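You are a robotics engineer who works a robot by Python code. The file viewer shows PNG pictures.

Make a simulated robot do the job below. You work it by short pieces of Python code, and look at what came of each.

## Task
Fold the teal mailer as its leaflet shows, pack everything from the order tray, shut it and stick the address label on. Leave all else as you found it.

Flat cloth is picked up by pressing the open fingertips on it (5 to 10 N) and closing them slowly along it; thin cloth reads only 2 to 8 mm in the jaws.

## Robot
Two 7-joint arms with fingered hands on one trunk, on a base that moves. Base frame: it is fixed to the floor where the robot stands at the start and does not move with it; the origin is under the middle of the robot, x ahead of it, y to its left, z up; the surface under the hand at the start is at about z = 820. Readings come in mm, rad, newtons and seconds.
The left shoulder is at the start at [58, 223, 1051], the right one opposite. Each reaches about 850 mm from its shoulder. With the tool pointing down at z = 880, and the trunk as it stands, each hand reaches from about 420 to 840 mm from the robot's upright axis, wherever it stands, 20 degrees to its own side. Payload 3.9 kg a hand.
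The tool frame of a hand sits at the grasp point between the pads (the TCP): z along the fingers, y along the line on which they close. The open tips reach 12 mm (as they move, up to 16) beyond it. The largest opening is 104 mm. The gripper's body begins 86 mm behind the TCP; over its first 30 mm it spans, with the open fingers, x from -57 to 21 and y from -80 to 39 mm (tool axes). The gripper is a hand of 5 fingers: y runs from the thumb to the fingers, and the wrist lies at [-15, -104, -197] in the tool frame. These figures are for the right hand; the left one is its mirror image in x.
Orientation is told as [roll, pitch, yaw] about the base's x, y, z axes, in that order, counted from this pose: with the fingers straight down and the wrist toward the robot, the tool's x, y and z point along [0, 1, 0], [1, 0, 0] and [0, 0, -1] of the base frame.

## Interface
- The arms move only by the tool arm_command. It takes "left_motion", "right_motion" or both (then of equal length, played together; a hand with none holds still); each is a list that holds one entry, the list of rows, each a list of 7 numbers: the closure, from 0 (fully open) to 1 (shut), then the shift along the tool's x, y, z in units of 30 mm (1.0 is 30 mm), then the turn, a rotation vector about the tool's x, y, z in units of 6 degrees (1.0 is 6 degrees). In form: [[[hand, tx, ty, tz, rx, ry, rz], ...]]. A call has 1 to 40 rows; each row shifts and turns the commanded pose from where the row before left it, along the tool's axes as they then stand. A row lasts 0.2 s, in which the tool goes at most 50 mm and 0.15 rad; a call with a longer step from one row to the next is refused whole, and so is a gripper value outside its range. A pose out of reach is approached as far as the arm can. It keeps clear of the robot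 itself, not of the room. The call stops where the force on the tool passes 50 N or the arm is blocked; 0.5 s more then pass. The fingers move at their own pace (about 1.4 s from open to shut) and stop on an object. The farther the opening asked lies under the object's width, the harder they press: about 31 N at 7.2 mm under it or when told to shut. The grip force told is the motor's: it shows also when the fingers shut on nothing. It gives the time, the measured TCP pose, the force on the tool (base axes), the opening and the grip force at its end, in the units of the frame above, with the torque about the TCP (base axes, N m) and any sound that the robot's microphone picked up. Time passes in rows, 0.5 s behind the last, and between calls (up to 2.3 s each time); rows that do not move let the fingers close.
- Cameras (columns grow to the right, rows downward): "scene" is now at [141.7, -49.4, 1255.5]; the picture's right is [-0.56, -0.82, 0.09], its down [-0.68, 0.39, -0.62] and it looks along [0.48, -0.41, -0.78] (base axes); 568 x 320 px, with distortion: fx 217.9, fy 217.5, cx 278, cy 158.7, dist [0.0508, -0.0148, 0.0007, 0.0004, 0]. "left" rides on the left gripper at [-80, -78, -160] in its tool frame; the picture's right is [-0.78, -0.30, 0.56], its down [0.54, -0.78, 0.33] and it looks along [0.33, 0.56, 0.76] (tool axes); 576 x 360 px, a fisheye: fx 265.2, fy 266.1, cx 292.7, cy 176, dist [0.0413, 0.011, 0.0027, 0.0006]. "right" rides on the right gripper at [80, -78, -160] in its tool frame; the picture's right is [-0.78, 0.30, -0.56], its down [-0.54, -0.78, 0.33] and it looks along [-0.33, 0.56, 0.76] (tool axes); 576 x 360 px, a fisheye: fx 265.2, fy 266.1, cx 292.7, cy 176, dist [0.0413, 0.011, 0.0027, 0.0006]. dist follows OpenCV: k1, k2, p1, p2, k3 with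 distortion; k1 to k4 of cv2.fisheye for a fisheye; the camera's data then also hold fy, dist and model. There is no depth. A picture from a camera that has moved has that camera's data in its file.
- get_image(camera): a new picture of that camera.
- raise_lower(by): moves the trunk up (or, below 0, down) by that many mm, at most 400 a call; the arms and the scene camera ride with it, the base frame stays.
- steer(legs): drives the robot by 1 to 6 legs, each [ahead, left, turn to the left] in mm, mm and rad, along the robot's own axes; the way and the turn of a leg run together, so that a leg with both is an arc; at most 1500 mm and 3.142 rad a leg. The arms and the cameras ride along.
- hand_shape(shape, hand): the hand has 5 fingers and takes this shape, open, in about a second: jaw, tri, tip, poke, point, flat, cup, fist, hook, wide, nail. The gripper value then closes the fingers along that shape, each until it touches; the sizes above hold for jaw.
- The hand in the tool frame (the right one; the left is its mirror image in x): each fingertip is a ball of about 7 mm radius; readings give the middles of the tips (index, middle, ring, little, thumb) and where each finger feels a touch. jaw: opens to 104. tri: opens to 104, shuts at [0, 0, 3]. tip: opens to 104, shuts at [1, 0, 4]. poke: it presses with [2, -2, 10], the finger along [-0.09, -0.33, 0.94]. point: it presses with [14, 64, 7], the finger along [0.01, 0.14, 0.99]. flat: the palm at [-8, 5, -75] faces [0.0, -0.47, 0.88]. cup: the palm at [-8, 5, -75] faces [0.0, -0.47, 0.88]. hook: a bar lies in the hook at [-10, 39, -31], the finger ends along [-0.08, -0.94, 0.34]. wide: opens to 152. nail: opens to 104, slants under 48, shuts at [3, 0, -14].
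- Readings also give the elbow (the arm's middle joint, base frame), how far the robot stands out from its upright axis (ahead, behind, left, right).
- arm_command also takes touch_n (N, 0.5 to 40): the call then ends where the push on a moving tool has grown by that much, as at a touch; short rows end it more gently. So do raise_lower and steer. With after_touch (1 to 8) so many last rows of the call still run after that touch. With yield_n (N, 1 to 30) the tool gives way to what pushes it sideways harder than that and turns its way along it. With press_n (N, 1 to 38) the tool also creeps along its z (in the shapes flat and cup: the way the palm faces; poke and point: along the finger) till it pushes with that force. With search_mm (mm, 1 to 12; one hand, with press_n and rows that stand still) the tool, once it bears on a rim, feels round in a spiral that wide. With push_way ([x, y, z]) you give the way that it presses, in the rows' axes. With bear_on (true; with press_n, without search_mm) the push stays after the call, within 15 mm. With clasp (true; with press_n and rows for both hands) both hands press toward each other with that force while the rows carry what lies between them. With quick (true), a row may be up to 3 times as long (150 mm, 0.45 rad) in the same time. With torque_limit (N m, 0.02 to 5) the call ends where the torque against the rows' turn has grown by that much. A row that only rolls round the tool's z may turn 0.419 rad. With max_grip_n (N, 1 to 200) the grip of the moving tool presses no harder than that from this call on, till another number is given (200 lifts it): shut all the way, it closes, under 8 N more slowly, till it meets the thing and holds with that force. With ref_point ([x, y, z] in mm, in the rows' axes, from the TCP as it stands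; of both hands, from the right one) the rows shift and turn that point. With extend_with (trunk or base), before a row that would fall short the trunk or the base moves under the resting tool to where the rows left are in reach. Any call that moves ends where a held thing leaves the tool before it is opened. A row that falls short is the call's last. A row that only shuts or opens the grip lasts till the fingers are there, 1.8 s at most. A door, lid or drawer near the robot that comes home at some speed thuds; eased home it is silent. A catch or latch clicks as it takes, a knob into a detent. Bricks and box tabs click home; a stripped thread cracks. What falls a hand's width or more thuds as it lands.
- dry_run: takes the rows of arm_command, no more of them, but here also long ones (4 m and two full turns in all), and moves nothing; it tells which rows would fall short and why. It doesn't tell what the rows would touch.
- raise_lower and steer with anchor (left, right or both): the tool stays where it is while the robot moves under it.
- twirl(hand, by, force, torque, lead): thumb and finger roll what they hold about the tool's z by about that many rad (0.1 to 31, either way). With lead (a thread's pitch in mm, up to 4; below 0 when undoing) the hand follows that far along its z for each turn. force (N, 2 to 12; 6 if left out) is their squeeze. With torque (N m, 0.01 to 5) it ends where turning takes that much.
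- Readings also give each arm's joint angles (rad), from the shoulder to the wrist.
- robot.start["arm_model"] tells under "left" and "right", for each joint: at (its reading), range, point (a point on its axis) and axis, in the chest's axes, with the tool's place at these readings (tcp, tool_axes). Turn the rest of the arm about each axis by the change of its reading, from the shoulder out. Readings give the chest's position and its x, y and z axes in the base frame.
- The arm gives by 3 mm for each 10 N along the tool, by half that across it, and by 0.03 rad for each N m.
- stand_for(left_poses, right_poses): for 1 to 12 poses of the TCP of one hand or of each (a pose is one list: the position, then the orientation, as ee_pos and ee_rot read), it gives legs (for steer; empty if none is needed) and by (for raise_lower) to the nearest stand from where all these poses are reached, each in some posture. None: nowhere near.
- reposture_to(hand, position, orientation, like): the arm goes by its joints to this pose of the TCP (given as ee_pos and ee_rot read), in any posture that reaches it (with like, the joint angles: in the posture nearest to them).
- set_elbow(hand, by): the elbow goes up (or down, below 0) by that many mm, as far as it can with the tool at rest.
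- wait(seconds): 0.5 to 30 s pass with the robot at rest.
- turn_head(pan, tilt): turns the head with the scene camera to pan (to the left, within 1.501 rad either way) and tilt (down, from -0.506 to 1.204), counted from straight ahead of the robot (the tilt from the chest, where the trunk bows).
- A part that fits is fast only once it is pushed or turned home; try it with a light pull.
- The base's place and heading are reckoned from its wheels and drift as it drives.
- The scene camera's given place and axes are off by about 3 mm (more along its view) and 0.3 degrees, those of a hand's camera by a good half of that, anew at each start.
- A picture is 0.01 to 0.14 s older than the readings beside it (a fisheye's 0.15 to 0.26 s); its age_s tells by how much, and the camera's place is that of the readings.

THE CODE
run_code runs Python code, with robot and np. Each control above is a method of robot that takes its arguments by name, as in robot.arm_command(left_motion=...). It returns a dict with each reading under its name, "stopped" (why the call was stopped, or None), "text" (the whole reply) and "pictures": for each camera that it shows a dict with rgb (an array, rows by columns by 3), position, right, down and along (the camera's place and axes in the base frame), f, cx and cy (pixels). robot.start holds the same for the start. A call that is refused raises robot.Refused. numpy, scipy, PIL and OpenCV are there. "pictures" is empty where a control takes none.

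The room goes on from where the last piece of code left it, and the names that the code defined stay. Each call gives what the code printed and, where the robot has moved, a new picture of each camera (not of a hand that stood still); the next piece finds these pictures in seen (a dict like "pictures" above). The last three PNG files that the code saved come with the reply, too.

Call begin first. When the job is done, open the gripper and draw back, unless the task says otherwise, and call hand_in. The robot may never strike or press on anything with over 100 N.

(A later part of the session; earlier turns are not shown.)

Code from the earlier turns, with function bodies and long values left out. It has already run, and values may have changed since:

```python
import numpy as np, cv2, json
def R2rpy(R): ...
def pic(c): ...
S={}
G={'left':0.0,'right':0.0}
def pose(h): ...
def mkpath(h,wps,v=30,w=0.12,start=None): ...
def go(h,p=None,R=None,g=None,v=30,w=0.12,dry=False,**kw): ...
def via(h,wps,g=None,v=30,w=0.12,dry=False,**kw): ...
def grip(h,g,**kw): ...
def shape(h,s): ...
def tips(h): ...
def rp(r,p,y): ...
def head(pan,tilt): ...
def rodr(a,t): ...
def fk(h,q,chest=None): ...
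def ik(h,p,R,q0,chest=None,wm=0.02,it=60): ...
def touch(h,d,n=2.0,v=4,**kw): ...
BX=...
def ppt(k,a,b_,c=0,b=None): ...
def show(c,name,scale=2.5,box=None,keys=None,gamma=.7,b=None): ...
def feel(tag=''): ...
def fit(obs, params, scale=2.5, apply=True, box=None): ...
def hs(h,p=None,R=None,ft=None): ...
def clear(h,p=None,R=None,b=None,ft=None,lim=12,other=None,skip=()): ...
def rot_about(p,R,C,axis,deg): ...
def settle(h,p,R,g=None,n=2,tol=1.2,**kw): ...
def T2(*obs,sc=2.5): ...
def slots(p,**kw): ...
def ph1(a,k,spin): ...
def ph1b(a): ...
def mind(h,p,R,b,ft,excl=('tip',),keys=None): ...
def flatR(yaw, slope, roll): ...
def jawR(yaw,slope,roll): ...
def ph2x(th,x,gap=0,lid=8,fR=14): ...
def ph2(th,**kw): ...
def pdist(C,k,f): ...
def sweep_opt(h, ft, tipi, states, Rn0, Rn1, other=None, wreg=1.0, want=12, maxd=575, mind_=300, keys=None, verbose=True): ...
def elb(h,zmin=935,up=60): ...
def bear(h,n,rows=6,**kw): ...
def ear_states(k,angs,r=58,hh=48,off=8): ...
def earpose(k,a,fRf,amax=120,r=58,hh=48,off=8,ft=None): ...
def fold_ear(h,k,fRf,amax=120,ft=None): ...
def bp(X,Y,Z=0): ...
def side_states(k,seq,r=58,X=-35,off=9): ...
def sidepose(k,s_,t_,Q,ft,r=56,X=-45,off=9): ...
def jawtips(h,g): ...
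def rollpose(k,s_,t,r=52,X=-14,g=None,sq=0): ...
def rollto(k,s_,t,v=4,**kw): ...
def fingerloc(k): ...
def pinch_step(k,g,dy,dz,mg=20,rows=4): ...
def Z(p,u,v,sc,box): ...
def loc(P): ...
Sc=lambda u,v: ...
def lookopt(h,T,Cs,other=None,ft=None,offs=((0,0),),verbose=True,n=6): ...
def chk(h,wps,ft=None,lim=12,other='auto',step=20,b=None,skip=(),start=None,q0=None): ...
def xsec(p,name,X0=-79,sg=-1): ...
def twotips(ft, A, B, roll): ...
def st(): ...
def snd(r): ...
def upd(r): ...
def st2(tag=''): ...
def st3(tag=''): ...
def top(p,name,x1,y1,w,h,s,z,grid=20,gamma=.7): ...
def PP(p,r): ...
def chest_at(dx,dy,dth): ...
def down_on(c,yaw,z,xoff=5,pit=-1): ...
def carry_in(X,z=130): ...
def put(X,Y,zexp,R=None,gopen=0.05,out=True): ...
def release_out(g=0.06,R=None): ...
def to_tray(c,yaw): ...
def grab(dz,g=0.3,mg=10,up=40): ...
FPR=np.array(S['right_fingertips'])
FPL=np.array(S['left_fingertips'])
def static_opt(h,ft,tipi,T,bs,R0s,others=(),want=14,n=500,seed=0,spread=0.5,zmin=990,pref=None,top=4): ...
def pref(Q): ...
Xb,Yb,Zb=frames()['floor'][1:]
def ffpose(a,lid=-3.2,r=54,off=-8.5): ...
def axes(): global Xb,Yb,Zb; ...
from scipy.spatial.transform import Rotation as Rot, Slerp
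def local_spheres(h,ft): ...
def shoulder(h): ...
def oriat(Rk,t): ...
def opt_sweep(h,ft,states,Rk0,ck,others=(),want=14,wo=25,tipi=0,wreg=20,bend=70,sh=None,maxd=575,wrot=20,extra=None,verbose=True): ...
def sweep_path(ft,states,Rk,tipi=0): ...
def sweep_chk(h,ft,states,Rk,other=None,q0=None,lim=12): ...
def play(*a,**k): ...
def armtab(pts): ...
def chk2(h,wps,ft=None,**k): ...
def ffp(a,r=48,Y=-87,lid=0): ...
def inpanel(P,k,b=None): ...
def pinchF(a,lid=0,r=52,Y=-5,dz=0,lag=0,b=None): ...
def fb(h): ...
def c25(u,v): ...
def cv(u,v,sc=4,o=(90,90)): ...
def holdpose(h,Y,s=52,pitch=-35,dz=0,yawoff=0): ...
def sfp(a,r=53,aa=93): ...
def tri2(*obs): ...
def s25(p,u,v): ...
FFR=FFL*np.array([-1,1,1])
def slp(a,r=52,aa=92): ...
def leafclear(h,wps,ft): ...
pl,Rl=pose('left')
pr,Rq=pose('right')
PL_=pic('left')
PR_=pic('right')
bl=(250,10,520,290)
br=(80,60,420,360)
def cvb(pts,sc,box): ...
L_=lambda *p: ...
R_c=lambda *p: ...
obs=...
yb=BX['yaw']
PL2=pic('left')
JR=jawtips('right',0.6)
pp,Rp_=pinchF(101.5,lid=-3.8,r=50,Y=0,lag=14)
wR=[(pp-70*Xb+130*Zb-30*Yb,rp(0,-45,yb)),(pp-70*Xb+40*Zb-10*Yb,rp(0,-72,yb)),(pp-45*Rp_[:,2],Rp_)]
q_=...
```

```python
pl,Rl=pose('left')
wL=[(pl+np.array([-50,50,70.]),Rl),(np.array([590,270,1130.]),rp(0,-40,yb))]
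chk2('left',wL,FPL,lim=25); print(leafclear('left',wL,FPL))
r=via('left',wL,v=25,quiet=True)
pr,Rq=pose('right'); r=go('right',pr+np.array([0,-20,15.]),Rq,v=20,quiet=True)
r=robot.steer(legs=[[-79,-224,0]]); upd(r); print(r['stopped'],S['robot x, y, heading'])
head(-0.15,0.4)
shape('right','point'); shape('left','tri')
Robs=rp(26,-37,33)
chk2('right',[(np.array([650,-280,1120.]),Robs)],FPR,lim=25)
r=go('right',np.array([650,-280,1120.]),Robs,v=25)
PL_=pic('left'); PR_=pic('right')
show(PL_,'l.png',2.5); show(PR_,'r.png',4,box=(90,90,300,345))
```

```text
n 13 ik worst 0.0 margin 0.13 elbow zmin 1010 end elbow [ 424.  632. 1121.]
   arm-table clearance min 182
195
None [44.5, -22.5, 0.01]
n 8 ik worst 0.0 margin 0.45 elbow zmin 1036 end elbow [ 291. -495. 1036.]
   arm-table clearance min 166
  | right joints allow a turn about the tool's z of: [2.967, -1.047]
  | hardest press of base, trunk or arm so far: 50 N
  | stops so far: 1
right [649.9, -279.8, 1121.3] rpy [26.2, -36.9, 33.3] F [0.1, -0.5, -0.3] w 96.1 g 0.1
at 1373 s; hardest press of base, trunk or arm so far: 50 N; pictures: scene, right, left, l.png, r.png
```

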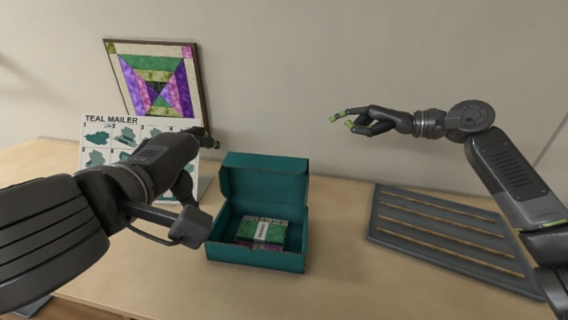

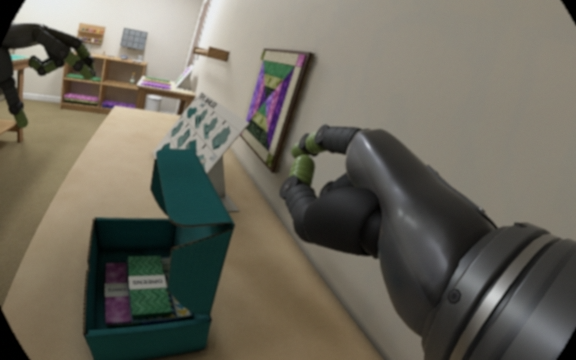

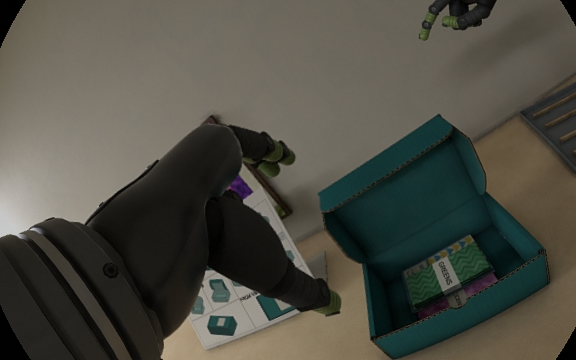

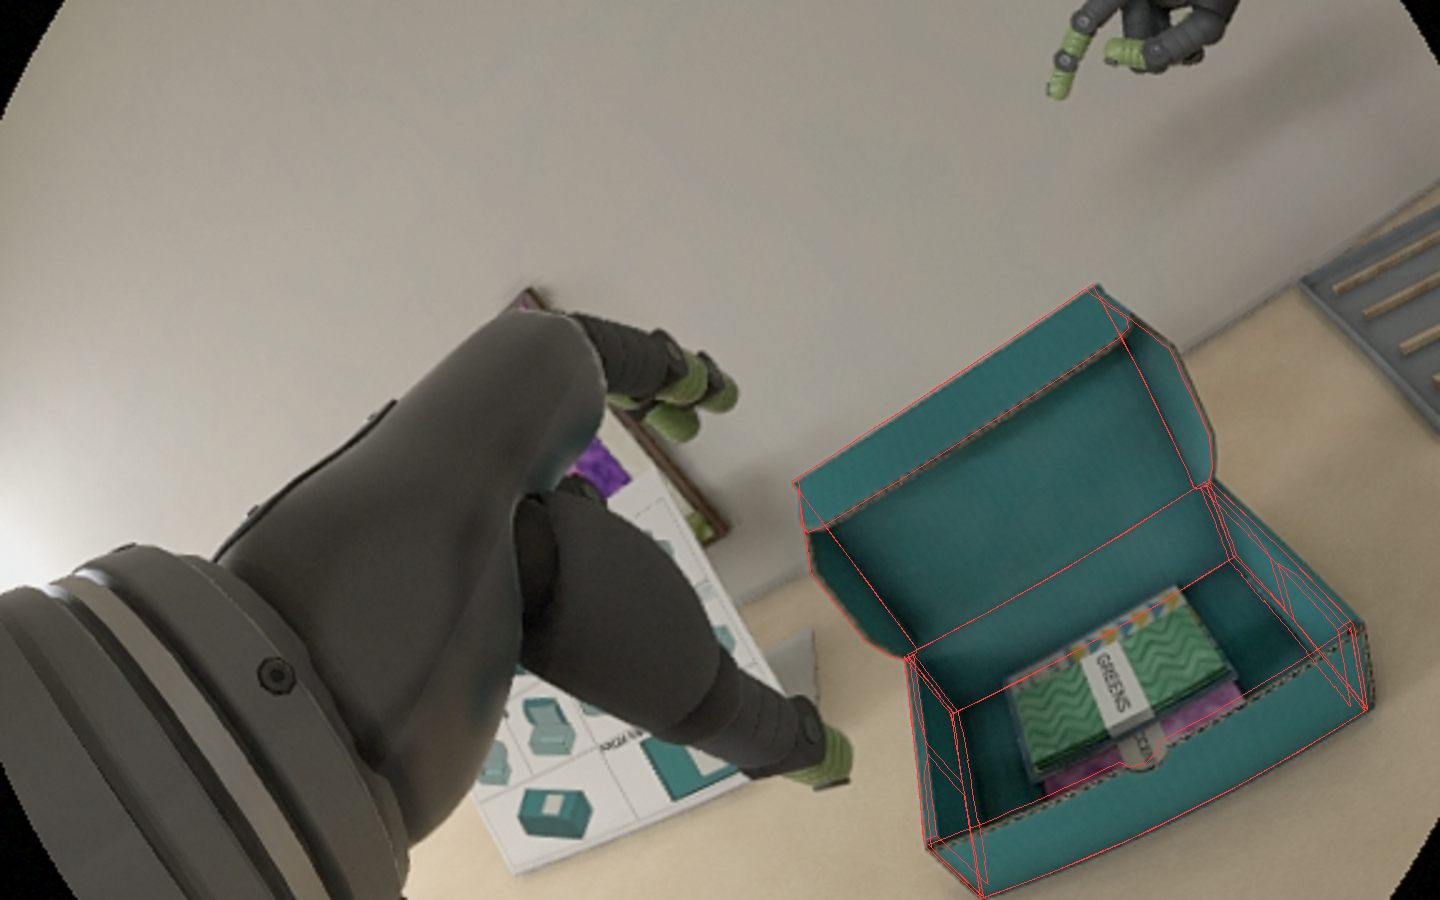

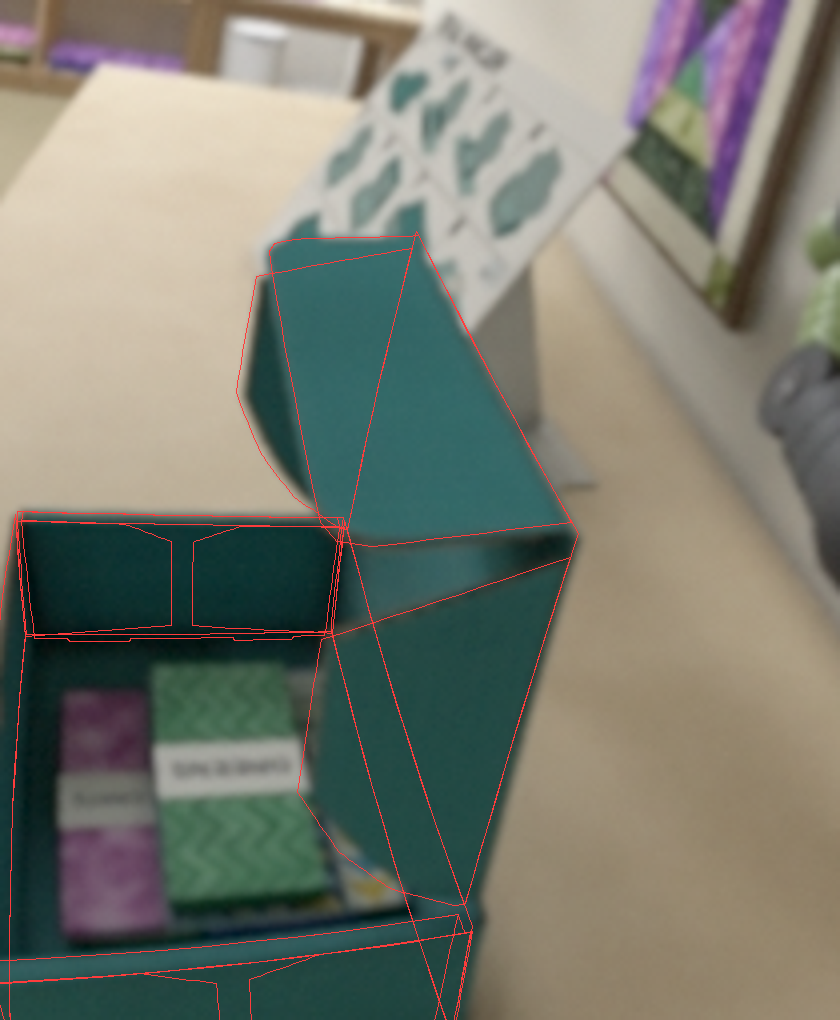

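```python
JL=jawtips('left',0.6)
pp,Rp_=pinchF(101,lid=-3.8,r=50,Y=-2,lag=14)
wL=[(pp-85*Xb+50*Zb+20*Yb,rp(0,-68,yb)),(pp-45*Rp_[:,2]+4*Zb,Rp_)]
chk2('left',wL+[(pp,Rp_)],JL,lim=8)
r=via('left',wL,g=0.6,v=20); print(S['left_elbow'],round(armtab(fk('left',np.array(S['left_joint angles']))[2])))
r=go('left',pp,Rp_,v=8,quiet=True); feel('in')
print([inpanel(t,'fF') for t in tips('left')])
show('right','r.png',3,box=(20,90,300,345))
```

```text
n 13 ik worst 0.0 margin 0.13 elbow zmin 918 end elbow [350. 276. 918.]
   arm-table clearance min 73
  | left joints allow a turn about the tool's z of: [2.443, -1.92]
  | hardest press of base, trunk or arm so far: 50 N
  | stops so far: 1
left [619.2, -59.8, 1062.7] rpy [0.2, -83.0, -17.4] F [0.6, -0.1, 0.1] w 42.5 g 0.0
[358.2, 317.3, 959.1] 106
in L [-0.01, 0.03, 0.13] [] R [0.12, -0.06, -0.07] []
[array([ 43.7,  -8.7, -28.2]), array([ 43.3,   8.7, -27.9]), array([109.9,  24.4,  -8.5]), array([115.4,  35.4,  -8.9]), array([58.9, -1.9, 28. ])]
at 1381 s; hardest press of base, trunk or arm so far: 50 N; pictures: scene, left, r.png
```

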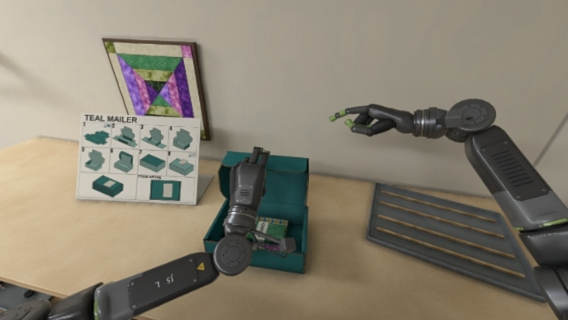

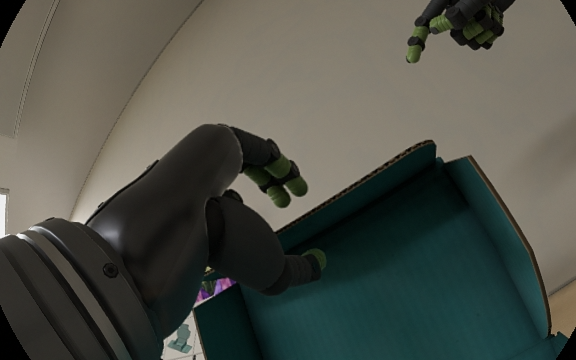

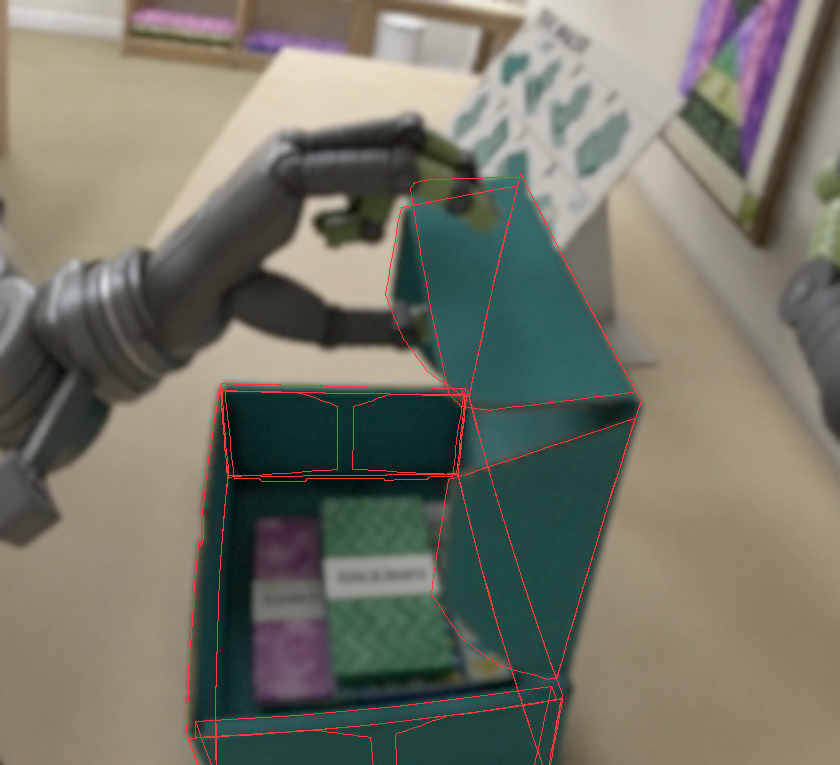

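```python
r=grip('left',1.0,max_grip_n=25); feel('grip'); print(S['left_width'],S['left_grasp_force'],S['left_touch'])
for a,lg in ((88,15),(75,17)):
    r=via('left',[pinchF(a,-3,r=50,Y=-2,lag=lg)],v=4,w=0.05,quiet=True); feel(a); print(fb('left'),S['left_ft_torque'],r['stopped'])
show('right','r.png',3,box=(20,90,300,360),b=dict(BX,fF=a,lid=-3))
```

```text
| left_mean force: [-0.15, 0.03, 0.55]
  | left_touch: [[-9.7, -2.5, 5.8], [9.8, -2.2, 3.7], -, -, [0.4, -5.4, 0.1]]
  | right_mean force: [-0.06, -0.13, 0.01]
  | left joints allow a turn about the tool's z of: [2.443, -1.92]
  | hardest press of base, trunk or arm so far: 50 N
  | stops so far: 1
left [662.7, -70.6, 1053.8] rpy [0.6, -83.7, -17.9] F [0.3, -0.6, 1.5] w 0.1 g 24.6
grip L [0.27, -0.13, 2.35] [0, 1, 4] R [0.11, 0.03, -0.01] []
0.1 25.2 [[-10.1, -2.0, 4.8], [8.6, -1.9, 3.4], None, None, [-0.1, -4.3, 1.4]]
88 L [0.61, 0.56, 1.93] [0, 1, 4] R [0.23, -0.25, 0.22] []
[0.4 0.7 1.9] [-0.06, -0.15, 0.01] None
75 L [0.65, -0.26, 1.95] [0, 1, 4] R [-0.19, -0.13, -0.01] []
[ 0.7 -0.1  2. ] [-0.05, -0.18, 0.0] None
at 1388 s; hardest press of base, trunk or arm so far: 50 N; pictures: scene, left, r.png
```

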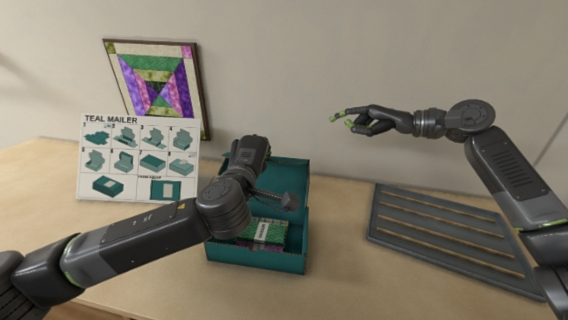

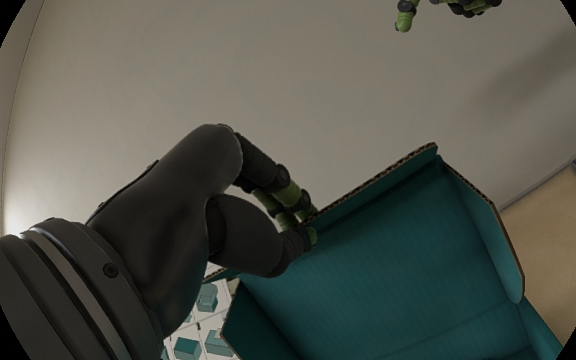

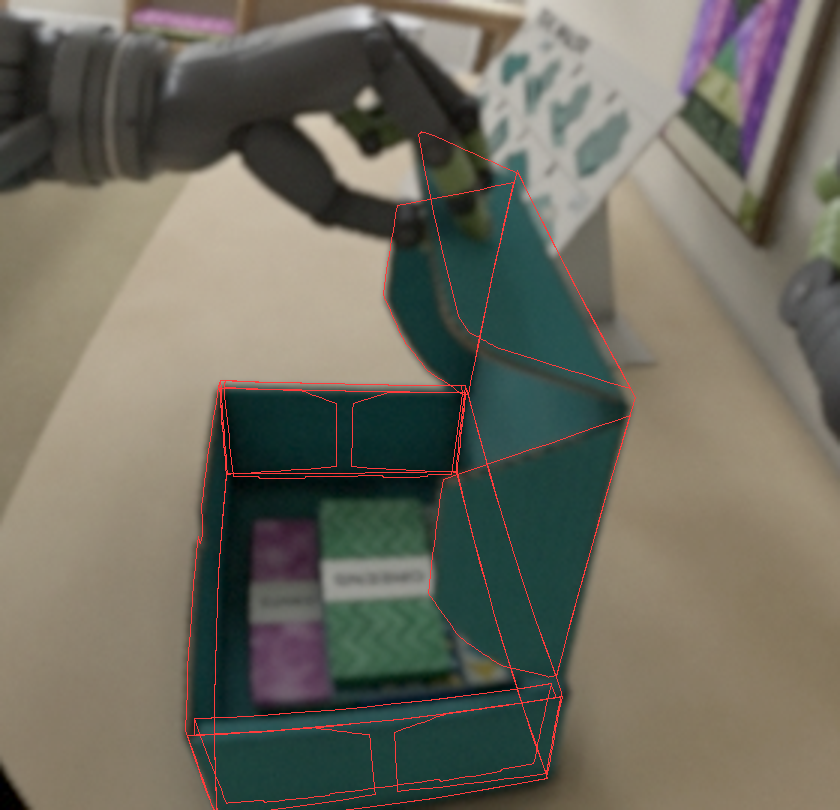

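```python
grip('left',0.9); grip('left',0.5); feel('open')
PR_=pic('right'); show(PR_,'r.png',3,box=(20,90,300,360),b=dict(BX,fF=85,lid=-3.5)); print([inpanel(t,'fF',dict(BX,fF=85)) for t in tips('left')])
```

```text
| left_mean force: [0.4, -0.38, 0.42]
  | left_touch: [-, -, -, -, [0.4, -10.7, -1.1]]
  | right_mean force: [0.13, -0.11, -0.19]
  | left joints allow a turn about the tool's z of: [3.316, -1.745]
  | hardest press of base, trunk or arm so far: 50 N
  | stops so far: 1
left [663.1, -74.2, 1075.2] rpy [0.0, -54.8, -17.2] F [0.9, 0.1, 0.0] w 12.5 g 0.1
  | left_mean force: [0.22, -0.13, -0.05]
  | right_mean force: [-0.13, -0.24, -0.02]
  | left joints allow a turn about the tool's z of: [3.316, -1.745]
  | hardest press of base, trunk or arm so far: 50 N
  | stops so far: 1
left [663.0, -74.3, 1075.4] rpy [0.1, -54.9, -17.1] F [0.2, 0.1, 0.0] w 52.6 g 0.2
open L [0.2, -0.34, 0.08] [] R [-0.36, 0.13, -0.08] []
[array([ 35.7, -11.3, -35.8]), array([ 35.9,   6.4, -35.7]), array([106.5,  21.6, -26.5]), array([113.7,  32.5, -27.7]), array([67.3, -3.2, 23.7])]
at 1391 s; hardest press of base, trunk or arm so far: 50 N; pictures: scene, left, r.png
```

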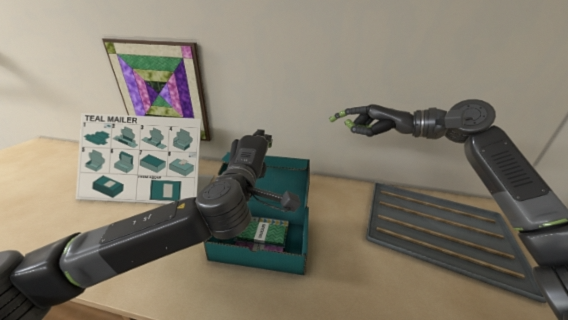

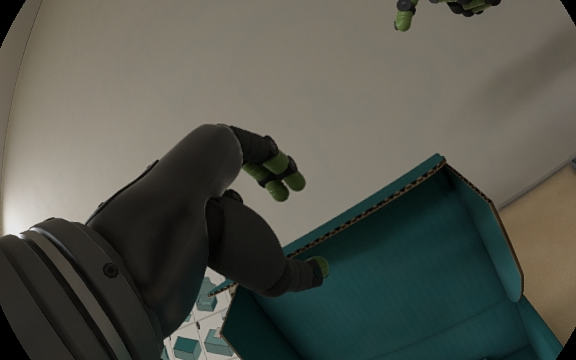

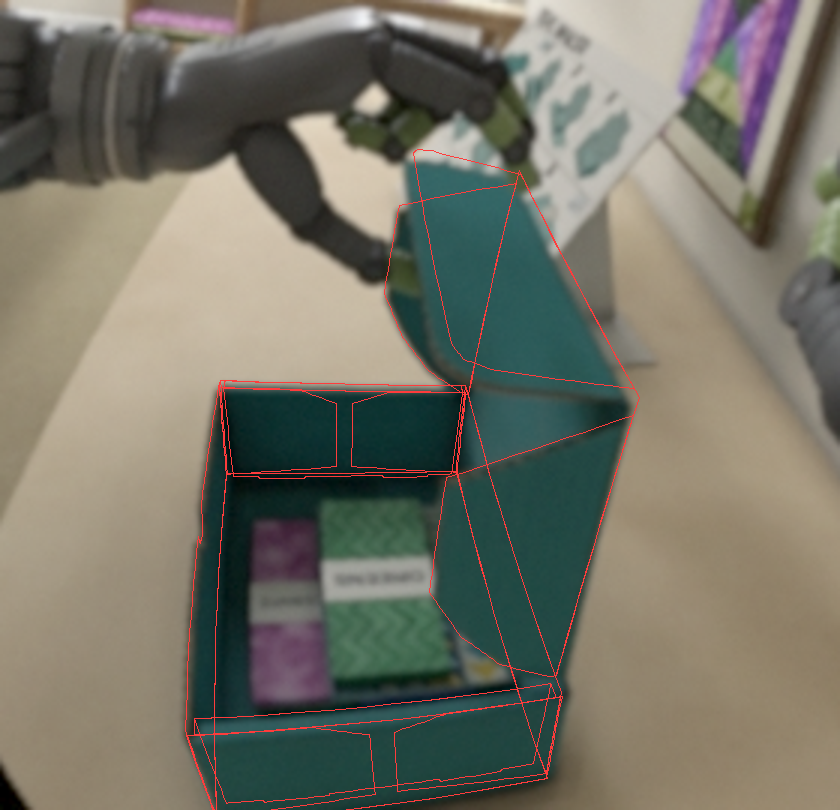

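```python
p_,R_=pose('left')
r=via('left',[(p_-55*Xb+12*Zb,R_),(p_-150*Xb+20*Zb+40*Yb,rp(0,-45,yb))],v=15,quiet=True)
shape('left','point')
BX.update(fF=88,lid=-3.3)
bsB=[dict(BX,lid=l,fF=f) for l,f in ((60,88),(62,104),(67,104),(72,102))]
stB=[(b,ppt('fF',42,0,-8.3,b)) for b in bsB]
RkB,_=opt_sweep('left',FPL,stB,[rp(0,-45,yb-8)],'fF',want=12,wreg=60)
sweep_chk('left',FPL,stB,RkB)
oB=hs('left',*sweep_path(FPL,stB,RkB)[1],FPL)
def Aa(l): return np.interp(l,[-4,10,30,62,90],[149,140,118,82,82])
bsA=[dict(BX,lid=l,fF=88 if l<60 else 100) for l in (-4,12,28,44,60,75,90)]
stA=[(b,ppt('lid',Aa(b['lid']),-30,-8.3,b)) for b in bsA]
best=None
for Ra,Rb_ in ((rp(25,-15,yb+60),rp(0,-25,yb+60)),(rp(25,-35,yb+80),rp(0,-30,yb+70))):
    Rk,c_=opt_sweep('right',FPR,stA,[Ra,oriat([Ra,Rb_],.5),Rb_],'lid',others=[oB[:2]],want=13,wo=30,bend=80,wreg=30,maxd=580)
    if best is None or c_<best[1]: best=(Rk,c_)
RkA=best[0]; sweep_chk('right',FPR,stA,RkA,oB,lim=18)
PL_=pic('left'); PR_=pic('right'); show(PL_,'l.png',2.5); show(PR_,'r.png',3,box=(20,90,300,360))
```

```text
cost 35 [[-3.0, -22.0, 11.0]]
[479. -31. 920.] ik 0 mg 0.19 elb [ 406.  224. 1174.] [ 1.9  0.1 -1.9  2.2  0.8 -1.8  2.3] fF:tip0 0
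[487. -34. 907.] ik 0 mg 0.25 elb [ 405.  216. 1179.] [ 1.9  0.1 -2.   2.1  0.8 -1.8  2.3] fF:tip0 0,f0 10
[484. -33. 893.] ik 0 mg 0.22 elb [ 408.  215. 1164.] [ 1.9  0.1 -2.   2.1  0.7 -1.8  2.3] fF:tip0 0,f0 8
[482. -32. 879.] ik 0 mg 0.20 elb [ 411.  216. 1146.] [ 1.8  0.1 -2.   2.1  0.7 -1.8  2.3] F:tip0 6 | fF:tip0 0,f0 8
cost 932 [[-35.0, 37.0, 83.0], [40.0, 23.0, 35.0], [15.0, -9.0, 30.0]]
cost 880 [[-31.0, 34.0, 94.0], [22.0, 8.0, 53.0], [6.0, -10.0, 49.0]]
[ 727. -164. 1087.] ik 0 mg 0.50 elb [ 400. -310. 1187.] [ 1.9  0.3 -1.4  0.9  1.5 -1.5 -1.3] lid:f0 -7,tip0 0,tip4 14 | fF:f0 -7,tip0 7,tip4 14
[ 681. -164. 1061.] ik 0 mg 0.46 elb [ 395. -331. 1185.] [ 1.9  0.3 -1.4  0.9  1.7 -1.5 -1. ] lid:f0 -1,tip0 0,tip4 7,thumb 11 | fF:f0 1,tip4 7,thumb 11,tip0 18
[ 639. -159. 1021.] ik 0 mg 0.50 elb [ 388. -372. 1152.] [ 1.8  0.5 -1.4  1.   1.8 -1.5 -0.5] lid:tip0 0,f0 9,thumb 12,tip4 12 | fF:thumb 13,tip4 14
[ 605. -150.  981.] ik 0 mg 0.60 elb [ 371. -413. 1099.] [ 1.6  0.6 -1.3  1.2  1.9 -1.4 -0.2] lid:tip0 0,thumb 12,f0 14
[ 600. -149.  946.] ik 0 mg 0.77 elb [ 351. -440. 1068.] [ 1.5  0.7 -1.2  1.4  1.8 -1.2 -0.1] lid:tip0 0,thumb 14,f0 15
[ 591. -145.  921.] ik 0 mg 0.91 elb [ 329. -461. 1044.] [ 1.4  0.8 -1.2  1.6  1.6 -1.1 -0.1] lid:tip0 0,thumb 13,f0 15
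[ 587. -143.  894.] ik 0 mg 0.77 elb [ 307. -477. 1022.] [ 1.3  0.8 -1.1  1.7  1.5 -0.9 -0. ] lid:tip0 0,thumb 13,f0 15
at 1395 s; hardest press of base, trunk or arm so far: 50 N; pictures: scene, left, l.png, r.png
```

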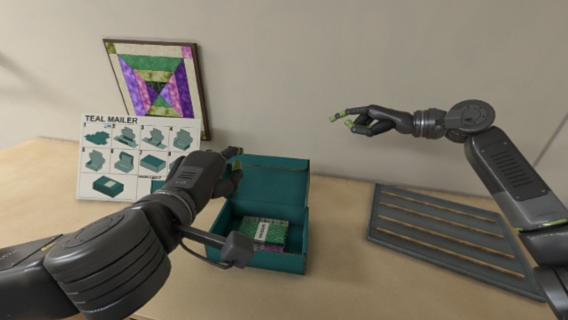

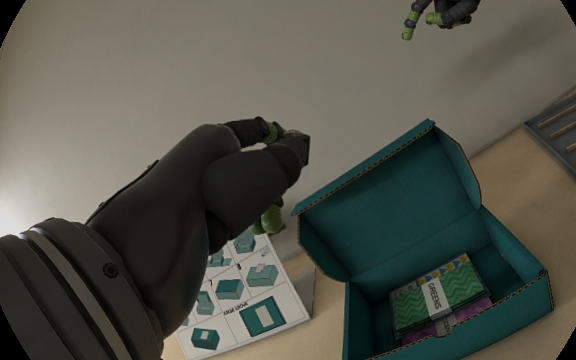

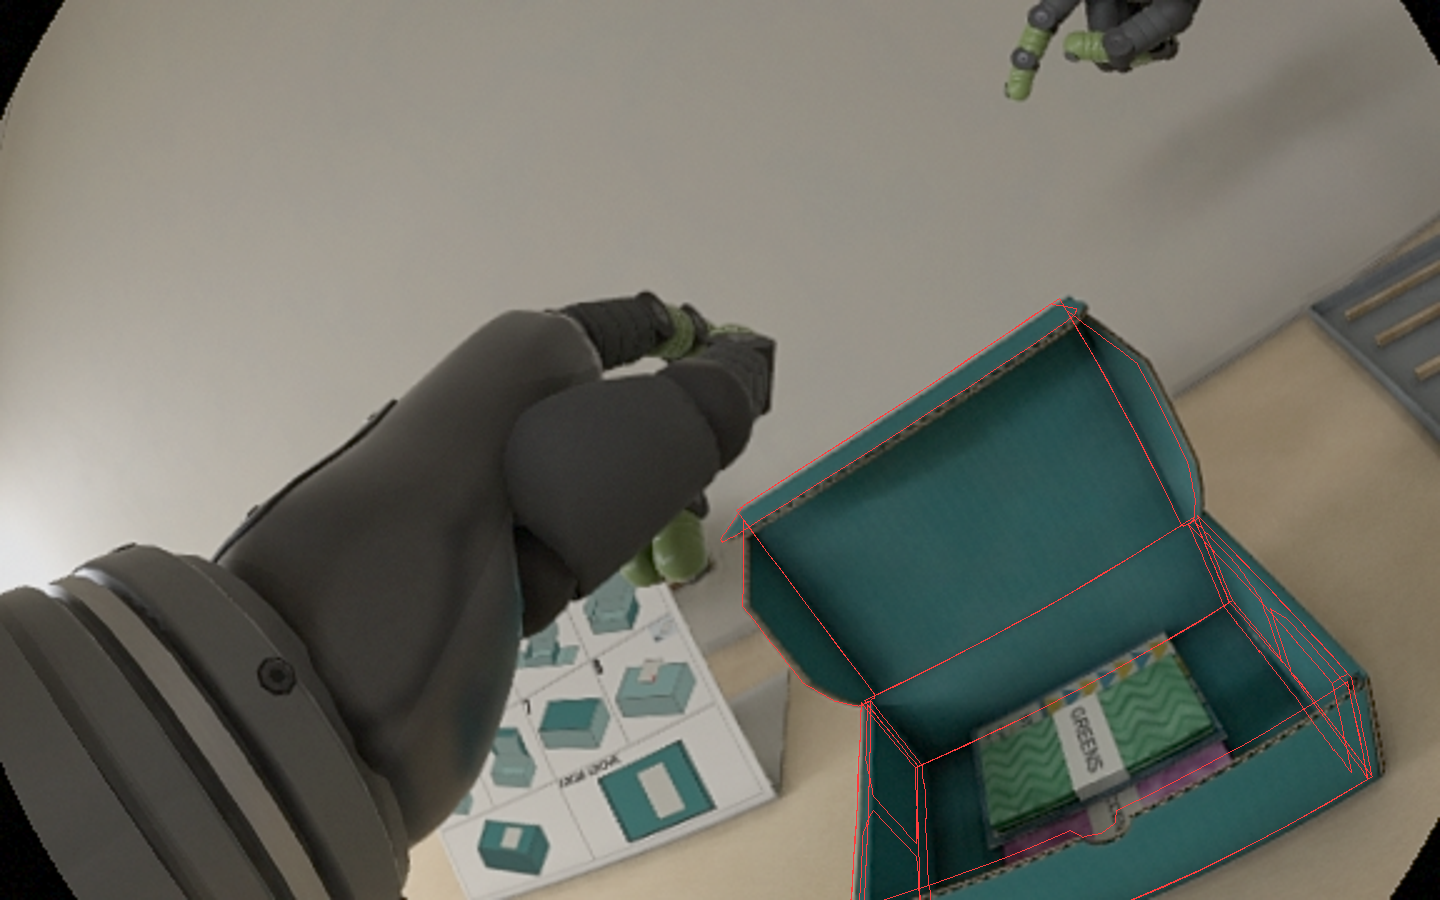

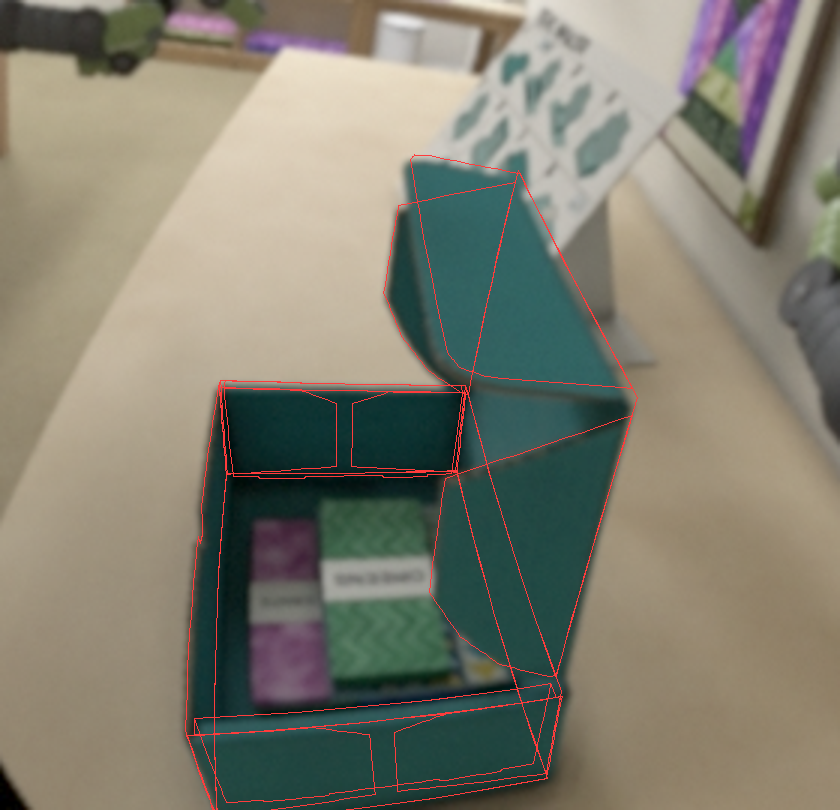

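```python
p_,R_=pose('left'); print(((tips('left')-p_)@R_).round(), G)
shape('left','jaw'); shape('left','point'); p_,R_=pose('left'); print(((tips('left')-p_)@R_).round())
shape('right','flat')
BX.update(x=BX['x']-1.2,y=BX['y']-2.0); axes()
RA=rp(0,-18,yb+45); cA=np.array([8,5,-75.])+78*np.array([0,.88,.47])+13*np.array([0,-.47,.88])
def Apose(l,dz=0,Y=-25,dX=0): return ppt('lid',163,Y,-0.8,dict(BX,lid=l))-RA@cA+np.array([0,0,dz])+dX*Xb,RA
RB=rp(0,-38,yb-22)
def Bpose(l,f,r=42,Y=40,off=0): return ppt('fF',r,Y,-8.3-off,dict(BX,lid=l,fF=f))-RB@FPL[0],RB
oB=hs('left',*Bpose(62,104),FPL)
q_=np.array(S['right_joint angles'])
for l in (-3,20,45,62,72,90):
    p_,R_=Apose(l); q_,e_,mg_,pts_=ik('right',p_,R_,q_,it=80)
    print(l,p_.round(),'ik %.0f mg %.2f'%(e_,mg_),pts_[3].round(),'tab %.0f'%armtab(pts_),clear('right',p_,R_,dict(BX,lid=l),FFR,30,oB if l>50 else None))
q_=np.array(S['left_joint angles'])
for l,f,off in ((60,88,40),(62,104,0),(72,102,0)):
    p_,R_=Bpose(l,f,off=off); q_,e_,mg_,pts_=ik('left',p_,R_,q_,it=80)
    print(l,p_.round(),'ik %.0f mg %.2f'%(e_,mg_),pts_[3].round(),'tab %.0f'%armtab(pts_),clear('left',p_,R_,dict(BX,lid=l,fF=f),FPL,30,hs('right',*Apose(l),FFR)))
```

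```text
[[-15.  64.  -1.]
 [ 10.  -8. -52.]
 [ 25.  -9. -59.]
 [ 37.  -9. -60.]
 [-19.  34. -28.]] {'left': 0.0, 'right': 0.0}
[[-13.  61.   0.]
 [ 10.  -7. -52.]
 [ 26. -10. -57.]
 [ 36. -10. -62.]
 [-19.  33. -27.]]
-3 [ 658. -145. 1014.] ik 0 mg 0.78 [ 342. -450. 1060.] tab 190 lid:f0 5,tip0 9,f1 9,f2 13 | fF:thumb -11,tip4 4,f0 5,tip0 9 | fR:knuckle 29
20 [ 597. -126. 1004.] ik 0 mg 0.53 [ 327. -468. 1064.] tab 194 lid:f0 5,tip0 7,f1 9,f2 13 | fF:f0 5,thumb 8,tip0 8,f1 9 | fR:knuckle 30
45 [ 540. -109.  967.] ik 0 mg 0.30 [ 315. -478. 1053.] tab 183 lid:tip0 4,f0 5,f1 9,f2 13 | fF:f0 5,tip0 8,f1 9,f2 13 | fR:knuckle 29
62 [ 512. -100.  928.] ik 0 mg 0.21 [ 309. -479. 1033.] tab 163 lid:tip0 0,f0 5,f1 9,f2 13 | fF:f0 5,tip0 7,f1 9,f2 13 | fR:knuckle 28
72 [502. -97. 902.] ik 0 mg 0.19 [ 303. -478. 1015.] tab 145 lid:tip0 -3,f0 4,tip2 5,tip1 7 | fF:f0 4,tip0 7,f1 9,f2 12 | fR:knuckle 27,f3 29 | other:tip0-tip0 37
90 [494. -95. 852.] ik 0 mg 0.20 [ 287. -476.  979.] tab 105 F:f0 6,f1 10,tip0 11,f2 13 | eFR:knuckle 28 | SR:knuckle 26 | tR:knuckle 23,f3 28 | iR:knuckle 23,f3 28 | lid:tip0 -8,tip2 -7,tip1 -5,tip3 -3 | fF:f0 4,tip0 7,f1 9,f2 12 | fR:knuckle 24,f3 27
60 [489.  57. 926.] ik 0 mg 0.12 [ 231.  479. 1002.] tab 146 
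62 [529.  44. 892.] ik 0 mg 0.30 [248. 456. 972.] tab 101 F:tip0 29 | lid:f0 29 | fF:tip0 0,f0 11
72 [524.  46. 864.] ik 0 mg 0.32 [233. 453. 951.] tab 75 F:tip0 1,f0 14 | lid:f0 27 | fF:tip0 0,f0 9
at 1399 s; hardest press of base, trunk or arm so far: 50 N; pictures: scene
```

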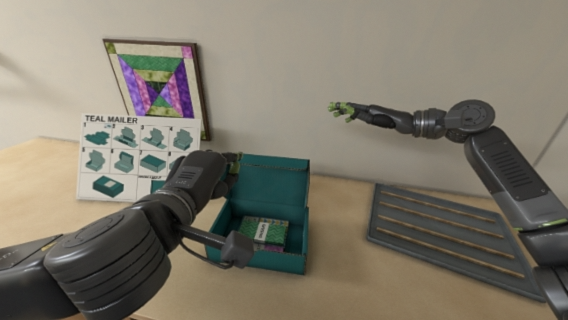

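```python
p_,R_=pose('left'); FPL=(tips('left')-p_)@R_
cA=np.array([8,5,-75.])+72*np.array([0,.88,.47])+10*np.array([0,-.47,.88])
pBo=bp(-150,75,125)-RB@FPL[0]
wL=[(pBo+np.array([0,20,90.]),RB),(pBo,RB)]
chk2('left',wL,FPL,lim=20)
wR=[(Apose(-3,70)[0]-40*Yb,RA),Apose(-3,40)]
chk2('right',wR,FFR,lim=10,other=hs('left',pBo,RB,FPL))
r=via('left',wL,v=22); print(S['left_elbow'])
r=via('right',wR,v=20)
r=go('right',*Apose(-3,14),v=8,quiet=True); feel('14')
r=touch('right',np.array([0,0,-26.]),n=3,v=2); feel('touch'); print(fb('right'),S['right_touch'],(pose('right')[0]-Apose(-3)[0]).round(1))
show('left','l.png',2); show('right','r.png',2)
```

```text
n 13 ik worst 0.0 margin 0.01 elbow zmin 1015 end elbow [ 182.  503. 1015.]
   arm-table clearance min 146
n 9 ik worst 0.0 margin 0.81 elbow zmin 1037 end elbow [ 351. -442. 1079.]
   arm-table clearance min 166
  | left joints allow a turn about the tool's z of: [0.349, -0.349]
  | hardest press of base, trunk or arm so far: 50 N
  | stops so far: 1
left [472.6, 96.8, 912.7] rpy [0.1, -38.2, -39.2] F [0.3, -0.1, 0.2] w 0.3 g 0.0
[182.1, 503.7, 1025.5]
  | right joints allow a turn about the tool's z of: [2.967, -2.094]
  | hardest press of base, trunk or arm so far: 50 N
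  | stops so far: 1
right [662.0, -143.7, 1050.9] rpy [-0.2, -18.3, 27.8] F [-0.3, 1.0, 0.9] w 96.1 g 0.0
14 L [0.16, -0.24, 0.04] [] R [0.24, 0.06, -0.22] []
  | right_touch: [-, -, -, -, [40.9, 54.7, -41.3]]
  | right joints allow a turn about the tool's z of: [2.967, -2.269]
  | hardest press of base, trunk or arm so far: 50 N
  | stops so far: 1
right [662.5, -142.2, 997.7] rpy [0.4, -18.0, 27.8] F [-0.1, -0.7, 2.6] w 96.1 g 0.0
touch L [-0.17, -0.31, -0.18] [] R [-0.46, 0.36, 1.98] [4]
[-0.5  0.2  2. ] [None, None, None, None, [40.1, 55.2, -42.0]] [ -0.    0.3 -12.4]
at 1410 s; hardest press of base, trunk or arm so far: 50 N; pictures: scene, right, left, l.png, r.png
```

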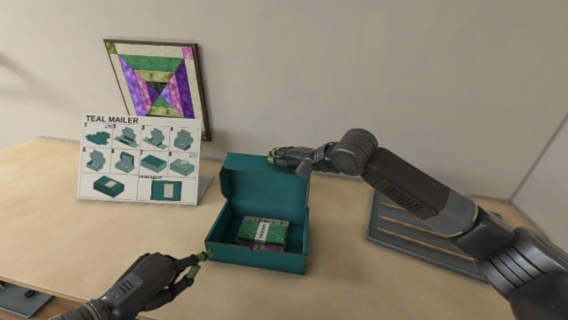

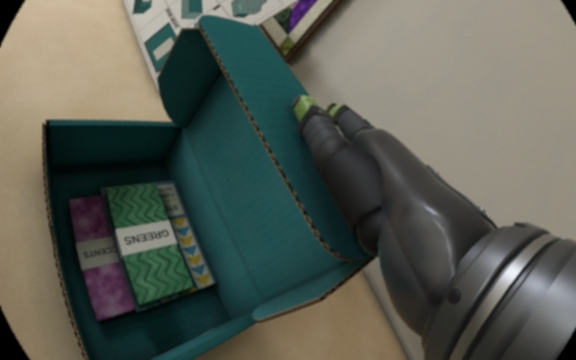

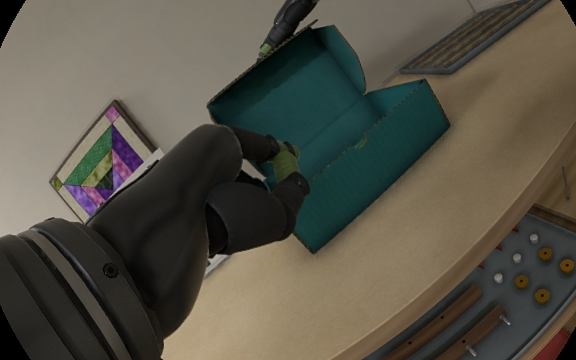

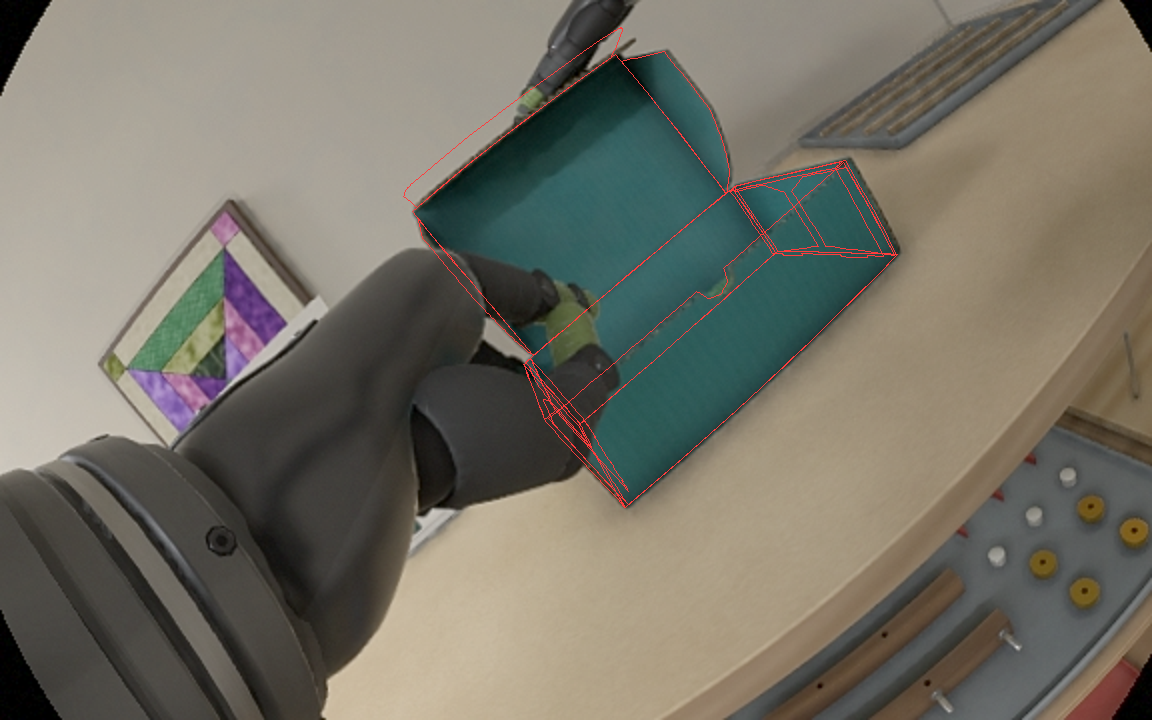

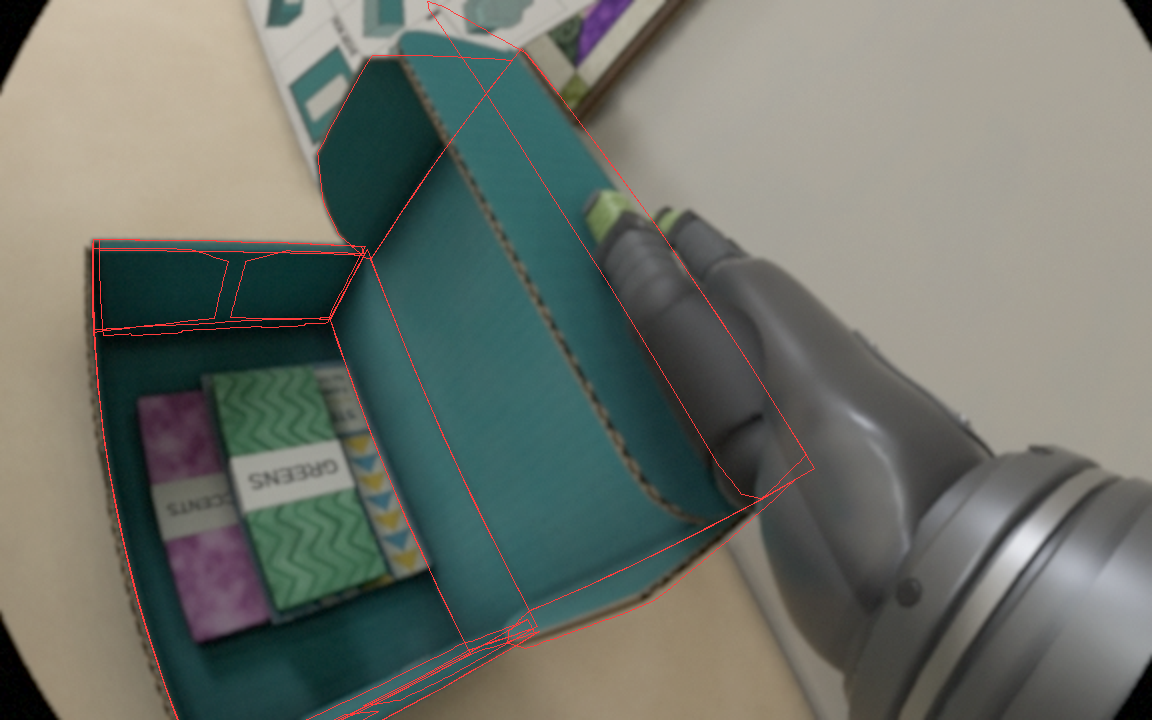

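```python
p_,R_=pose('right'); print(np.array([loc(t) for t in tips('right')])); FFR=(tips('right')-p_)@R_; print(FFR.round(1))
r=go('right',p_+np.array([0,0,25.]),R_,v=8,quiet=True)
show('right','r.png',2,b=dict(BX,fF=93))
```

```text
[[112.8   0.6 229.2]
 [136.6  -6.7 227.8]
 [145.4 -28.6 228.3]
 [142.7 -62.6 232.9]
 [ 60.1 -10.1 239.3]]
[[ 11.3  95.8 -24.8]
 [-10.7 106.5 -20. ]
 [-32.4  97.8 -23.5]
 [-54.5  74.6 -36. ]
 [ 41.1  56.2 -48.1]]
at 1411 s; hardest press of base, trunk or arm so far: 50 N; pictures: scene, right, r.png
```

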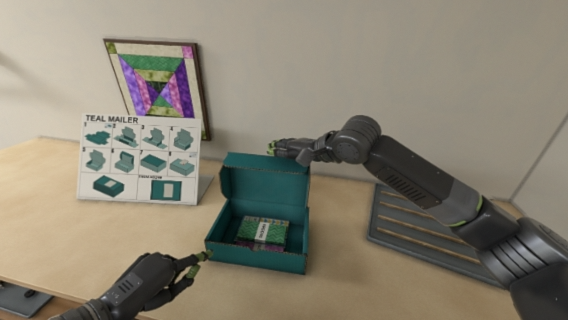

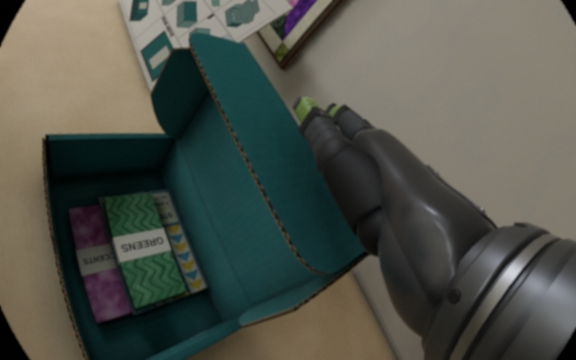

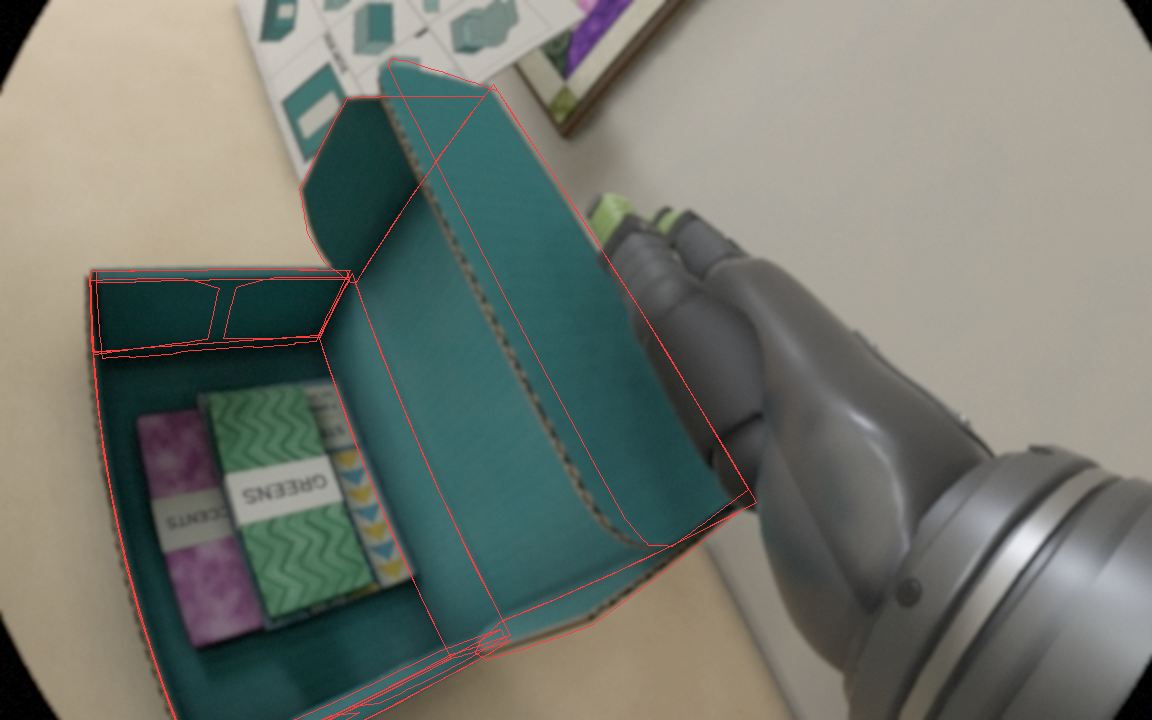

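```python
BX.update(fF=97,lid=-2.8)
RA0=rp(0,-14,yb+45); fa=RA0@np.array([0,.88,.47])
for sg in (1,-1):
    Rt=Rot.from_rotvec(sg*np.radians(13)*fa).as_matrix()@RA0
    if (Rt@(FFR[4]-FFR[0]))[2]>(RA0@(FFR[4]-FFR[0]))[2]: RA=Rt
cA=np.array([9,5,-75.])+76*np.array([0,.88,.47])+0*np.array([0,-.47,.88])
p_,R_=Apose(-2.8); print(np.degrees(R2rpy(RA)).round(), np.array([loc(p_+R_@t) for t in FFR]))
r=go('right',*Apose(-2.8,30),v=10,quiet=True)
r=go('right',*Apose(-2.8,14),v=6,quiet=True); feel('14')
r=touch('right',np.array([0,0,-20.]),n=2.5,v=2); feel('touch'); print(fb('right'),S['right_touch'],(pose('right')[0]-Apose(-2.8)[0]).round(1))
print(np.array([loc(t) for t in tips('right')]))
show('right','r.png',2)
```

```text
[ 13. -13.  22.] [[108.4  -4.2 231. ]
 [131.  -12.2 224.2]
 [138.4 -34.4 220.8]
 [134.7 -68.5 222.5]
 [ 58.2 -14.  250.5]]
14 L [-0.13, 0.25, -0.43] [] R [0.08, -0.18, -0.2] []
  | right_touch: [[13.8, 73.7, -37.3], -, -, -, -]
  | right joints allow a turn about the tool's z of: [2.793, -2.094]
  | hardest press of base, trunk or arm so far: 50 N
  | stops so far: 1
right [646.8, -133.9, 999.0] rpy [12.8, -13.5, 21.4] F [-0.5, 0.0, 0.2] w 96.1 g 0.1
touch L [-0.38, 0.07, -0.08] [] R [0.46, 0.0, 2.14] [0]
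[0.4 0.1 2.1] [[12.2, 72.4, -38.2], None, None, None, None] [-0.  -0.  -4.4]
[[108.9  -3.4 229.5]
 [130.8 -12.4 220.3]
 [138.2 -34.6 216.9]
 [134.5 -68.7 218.5]
 [ 58.9 -14.  245.7]]
at 1417 s; hardest press of base, trunk or arm so far: 50 N; pictures: scene, right, r.png
```

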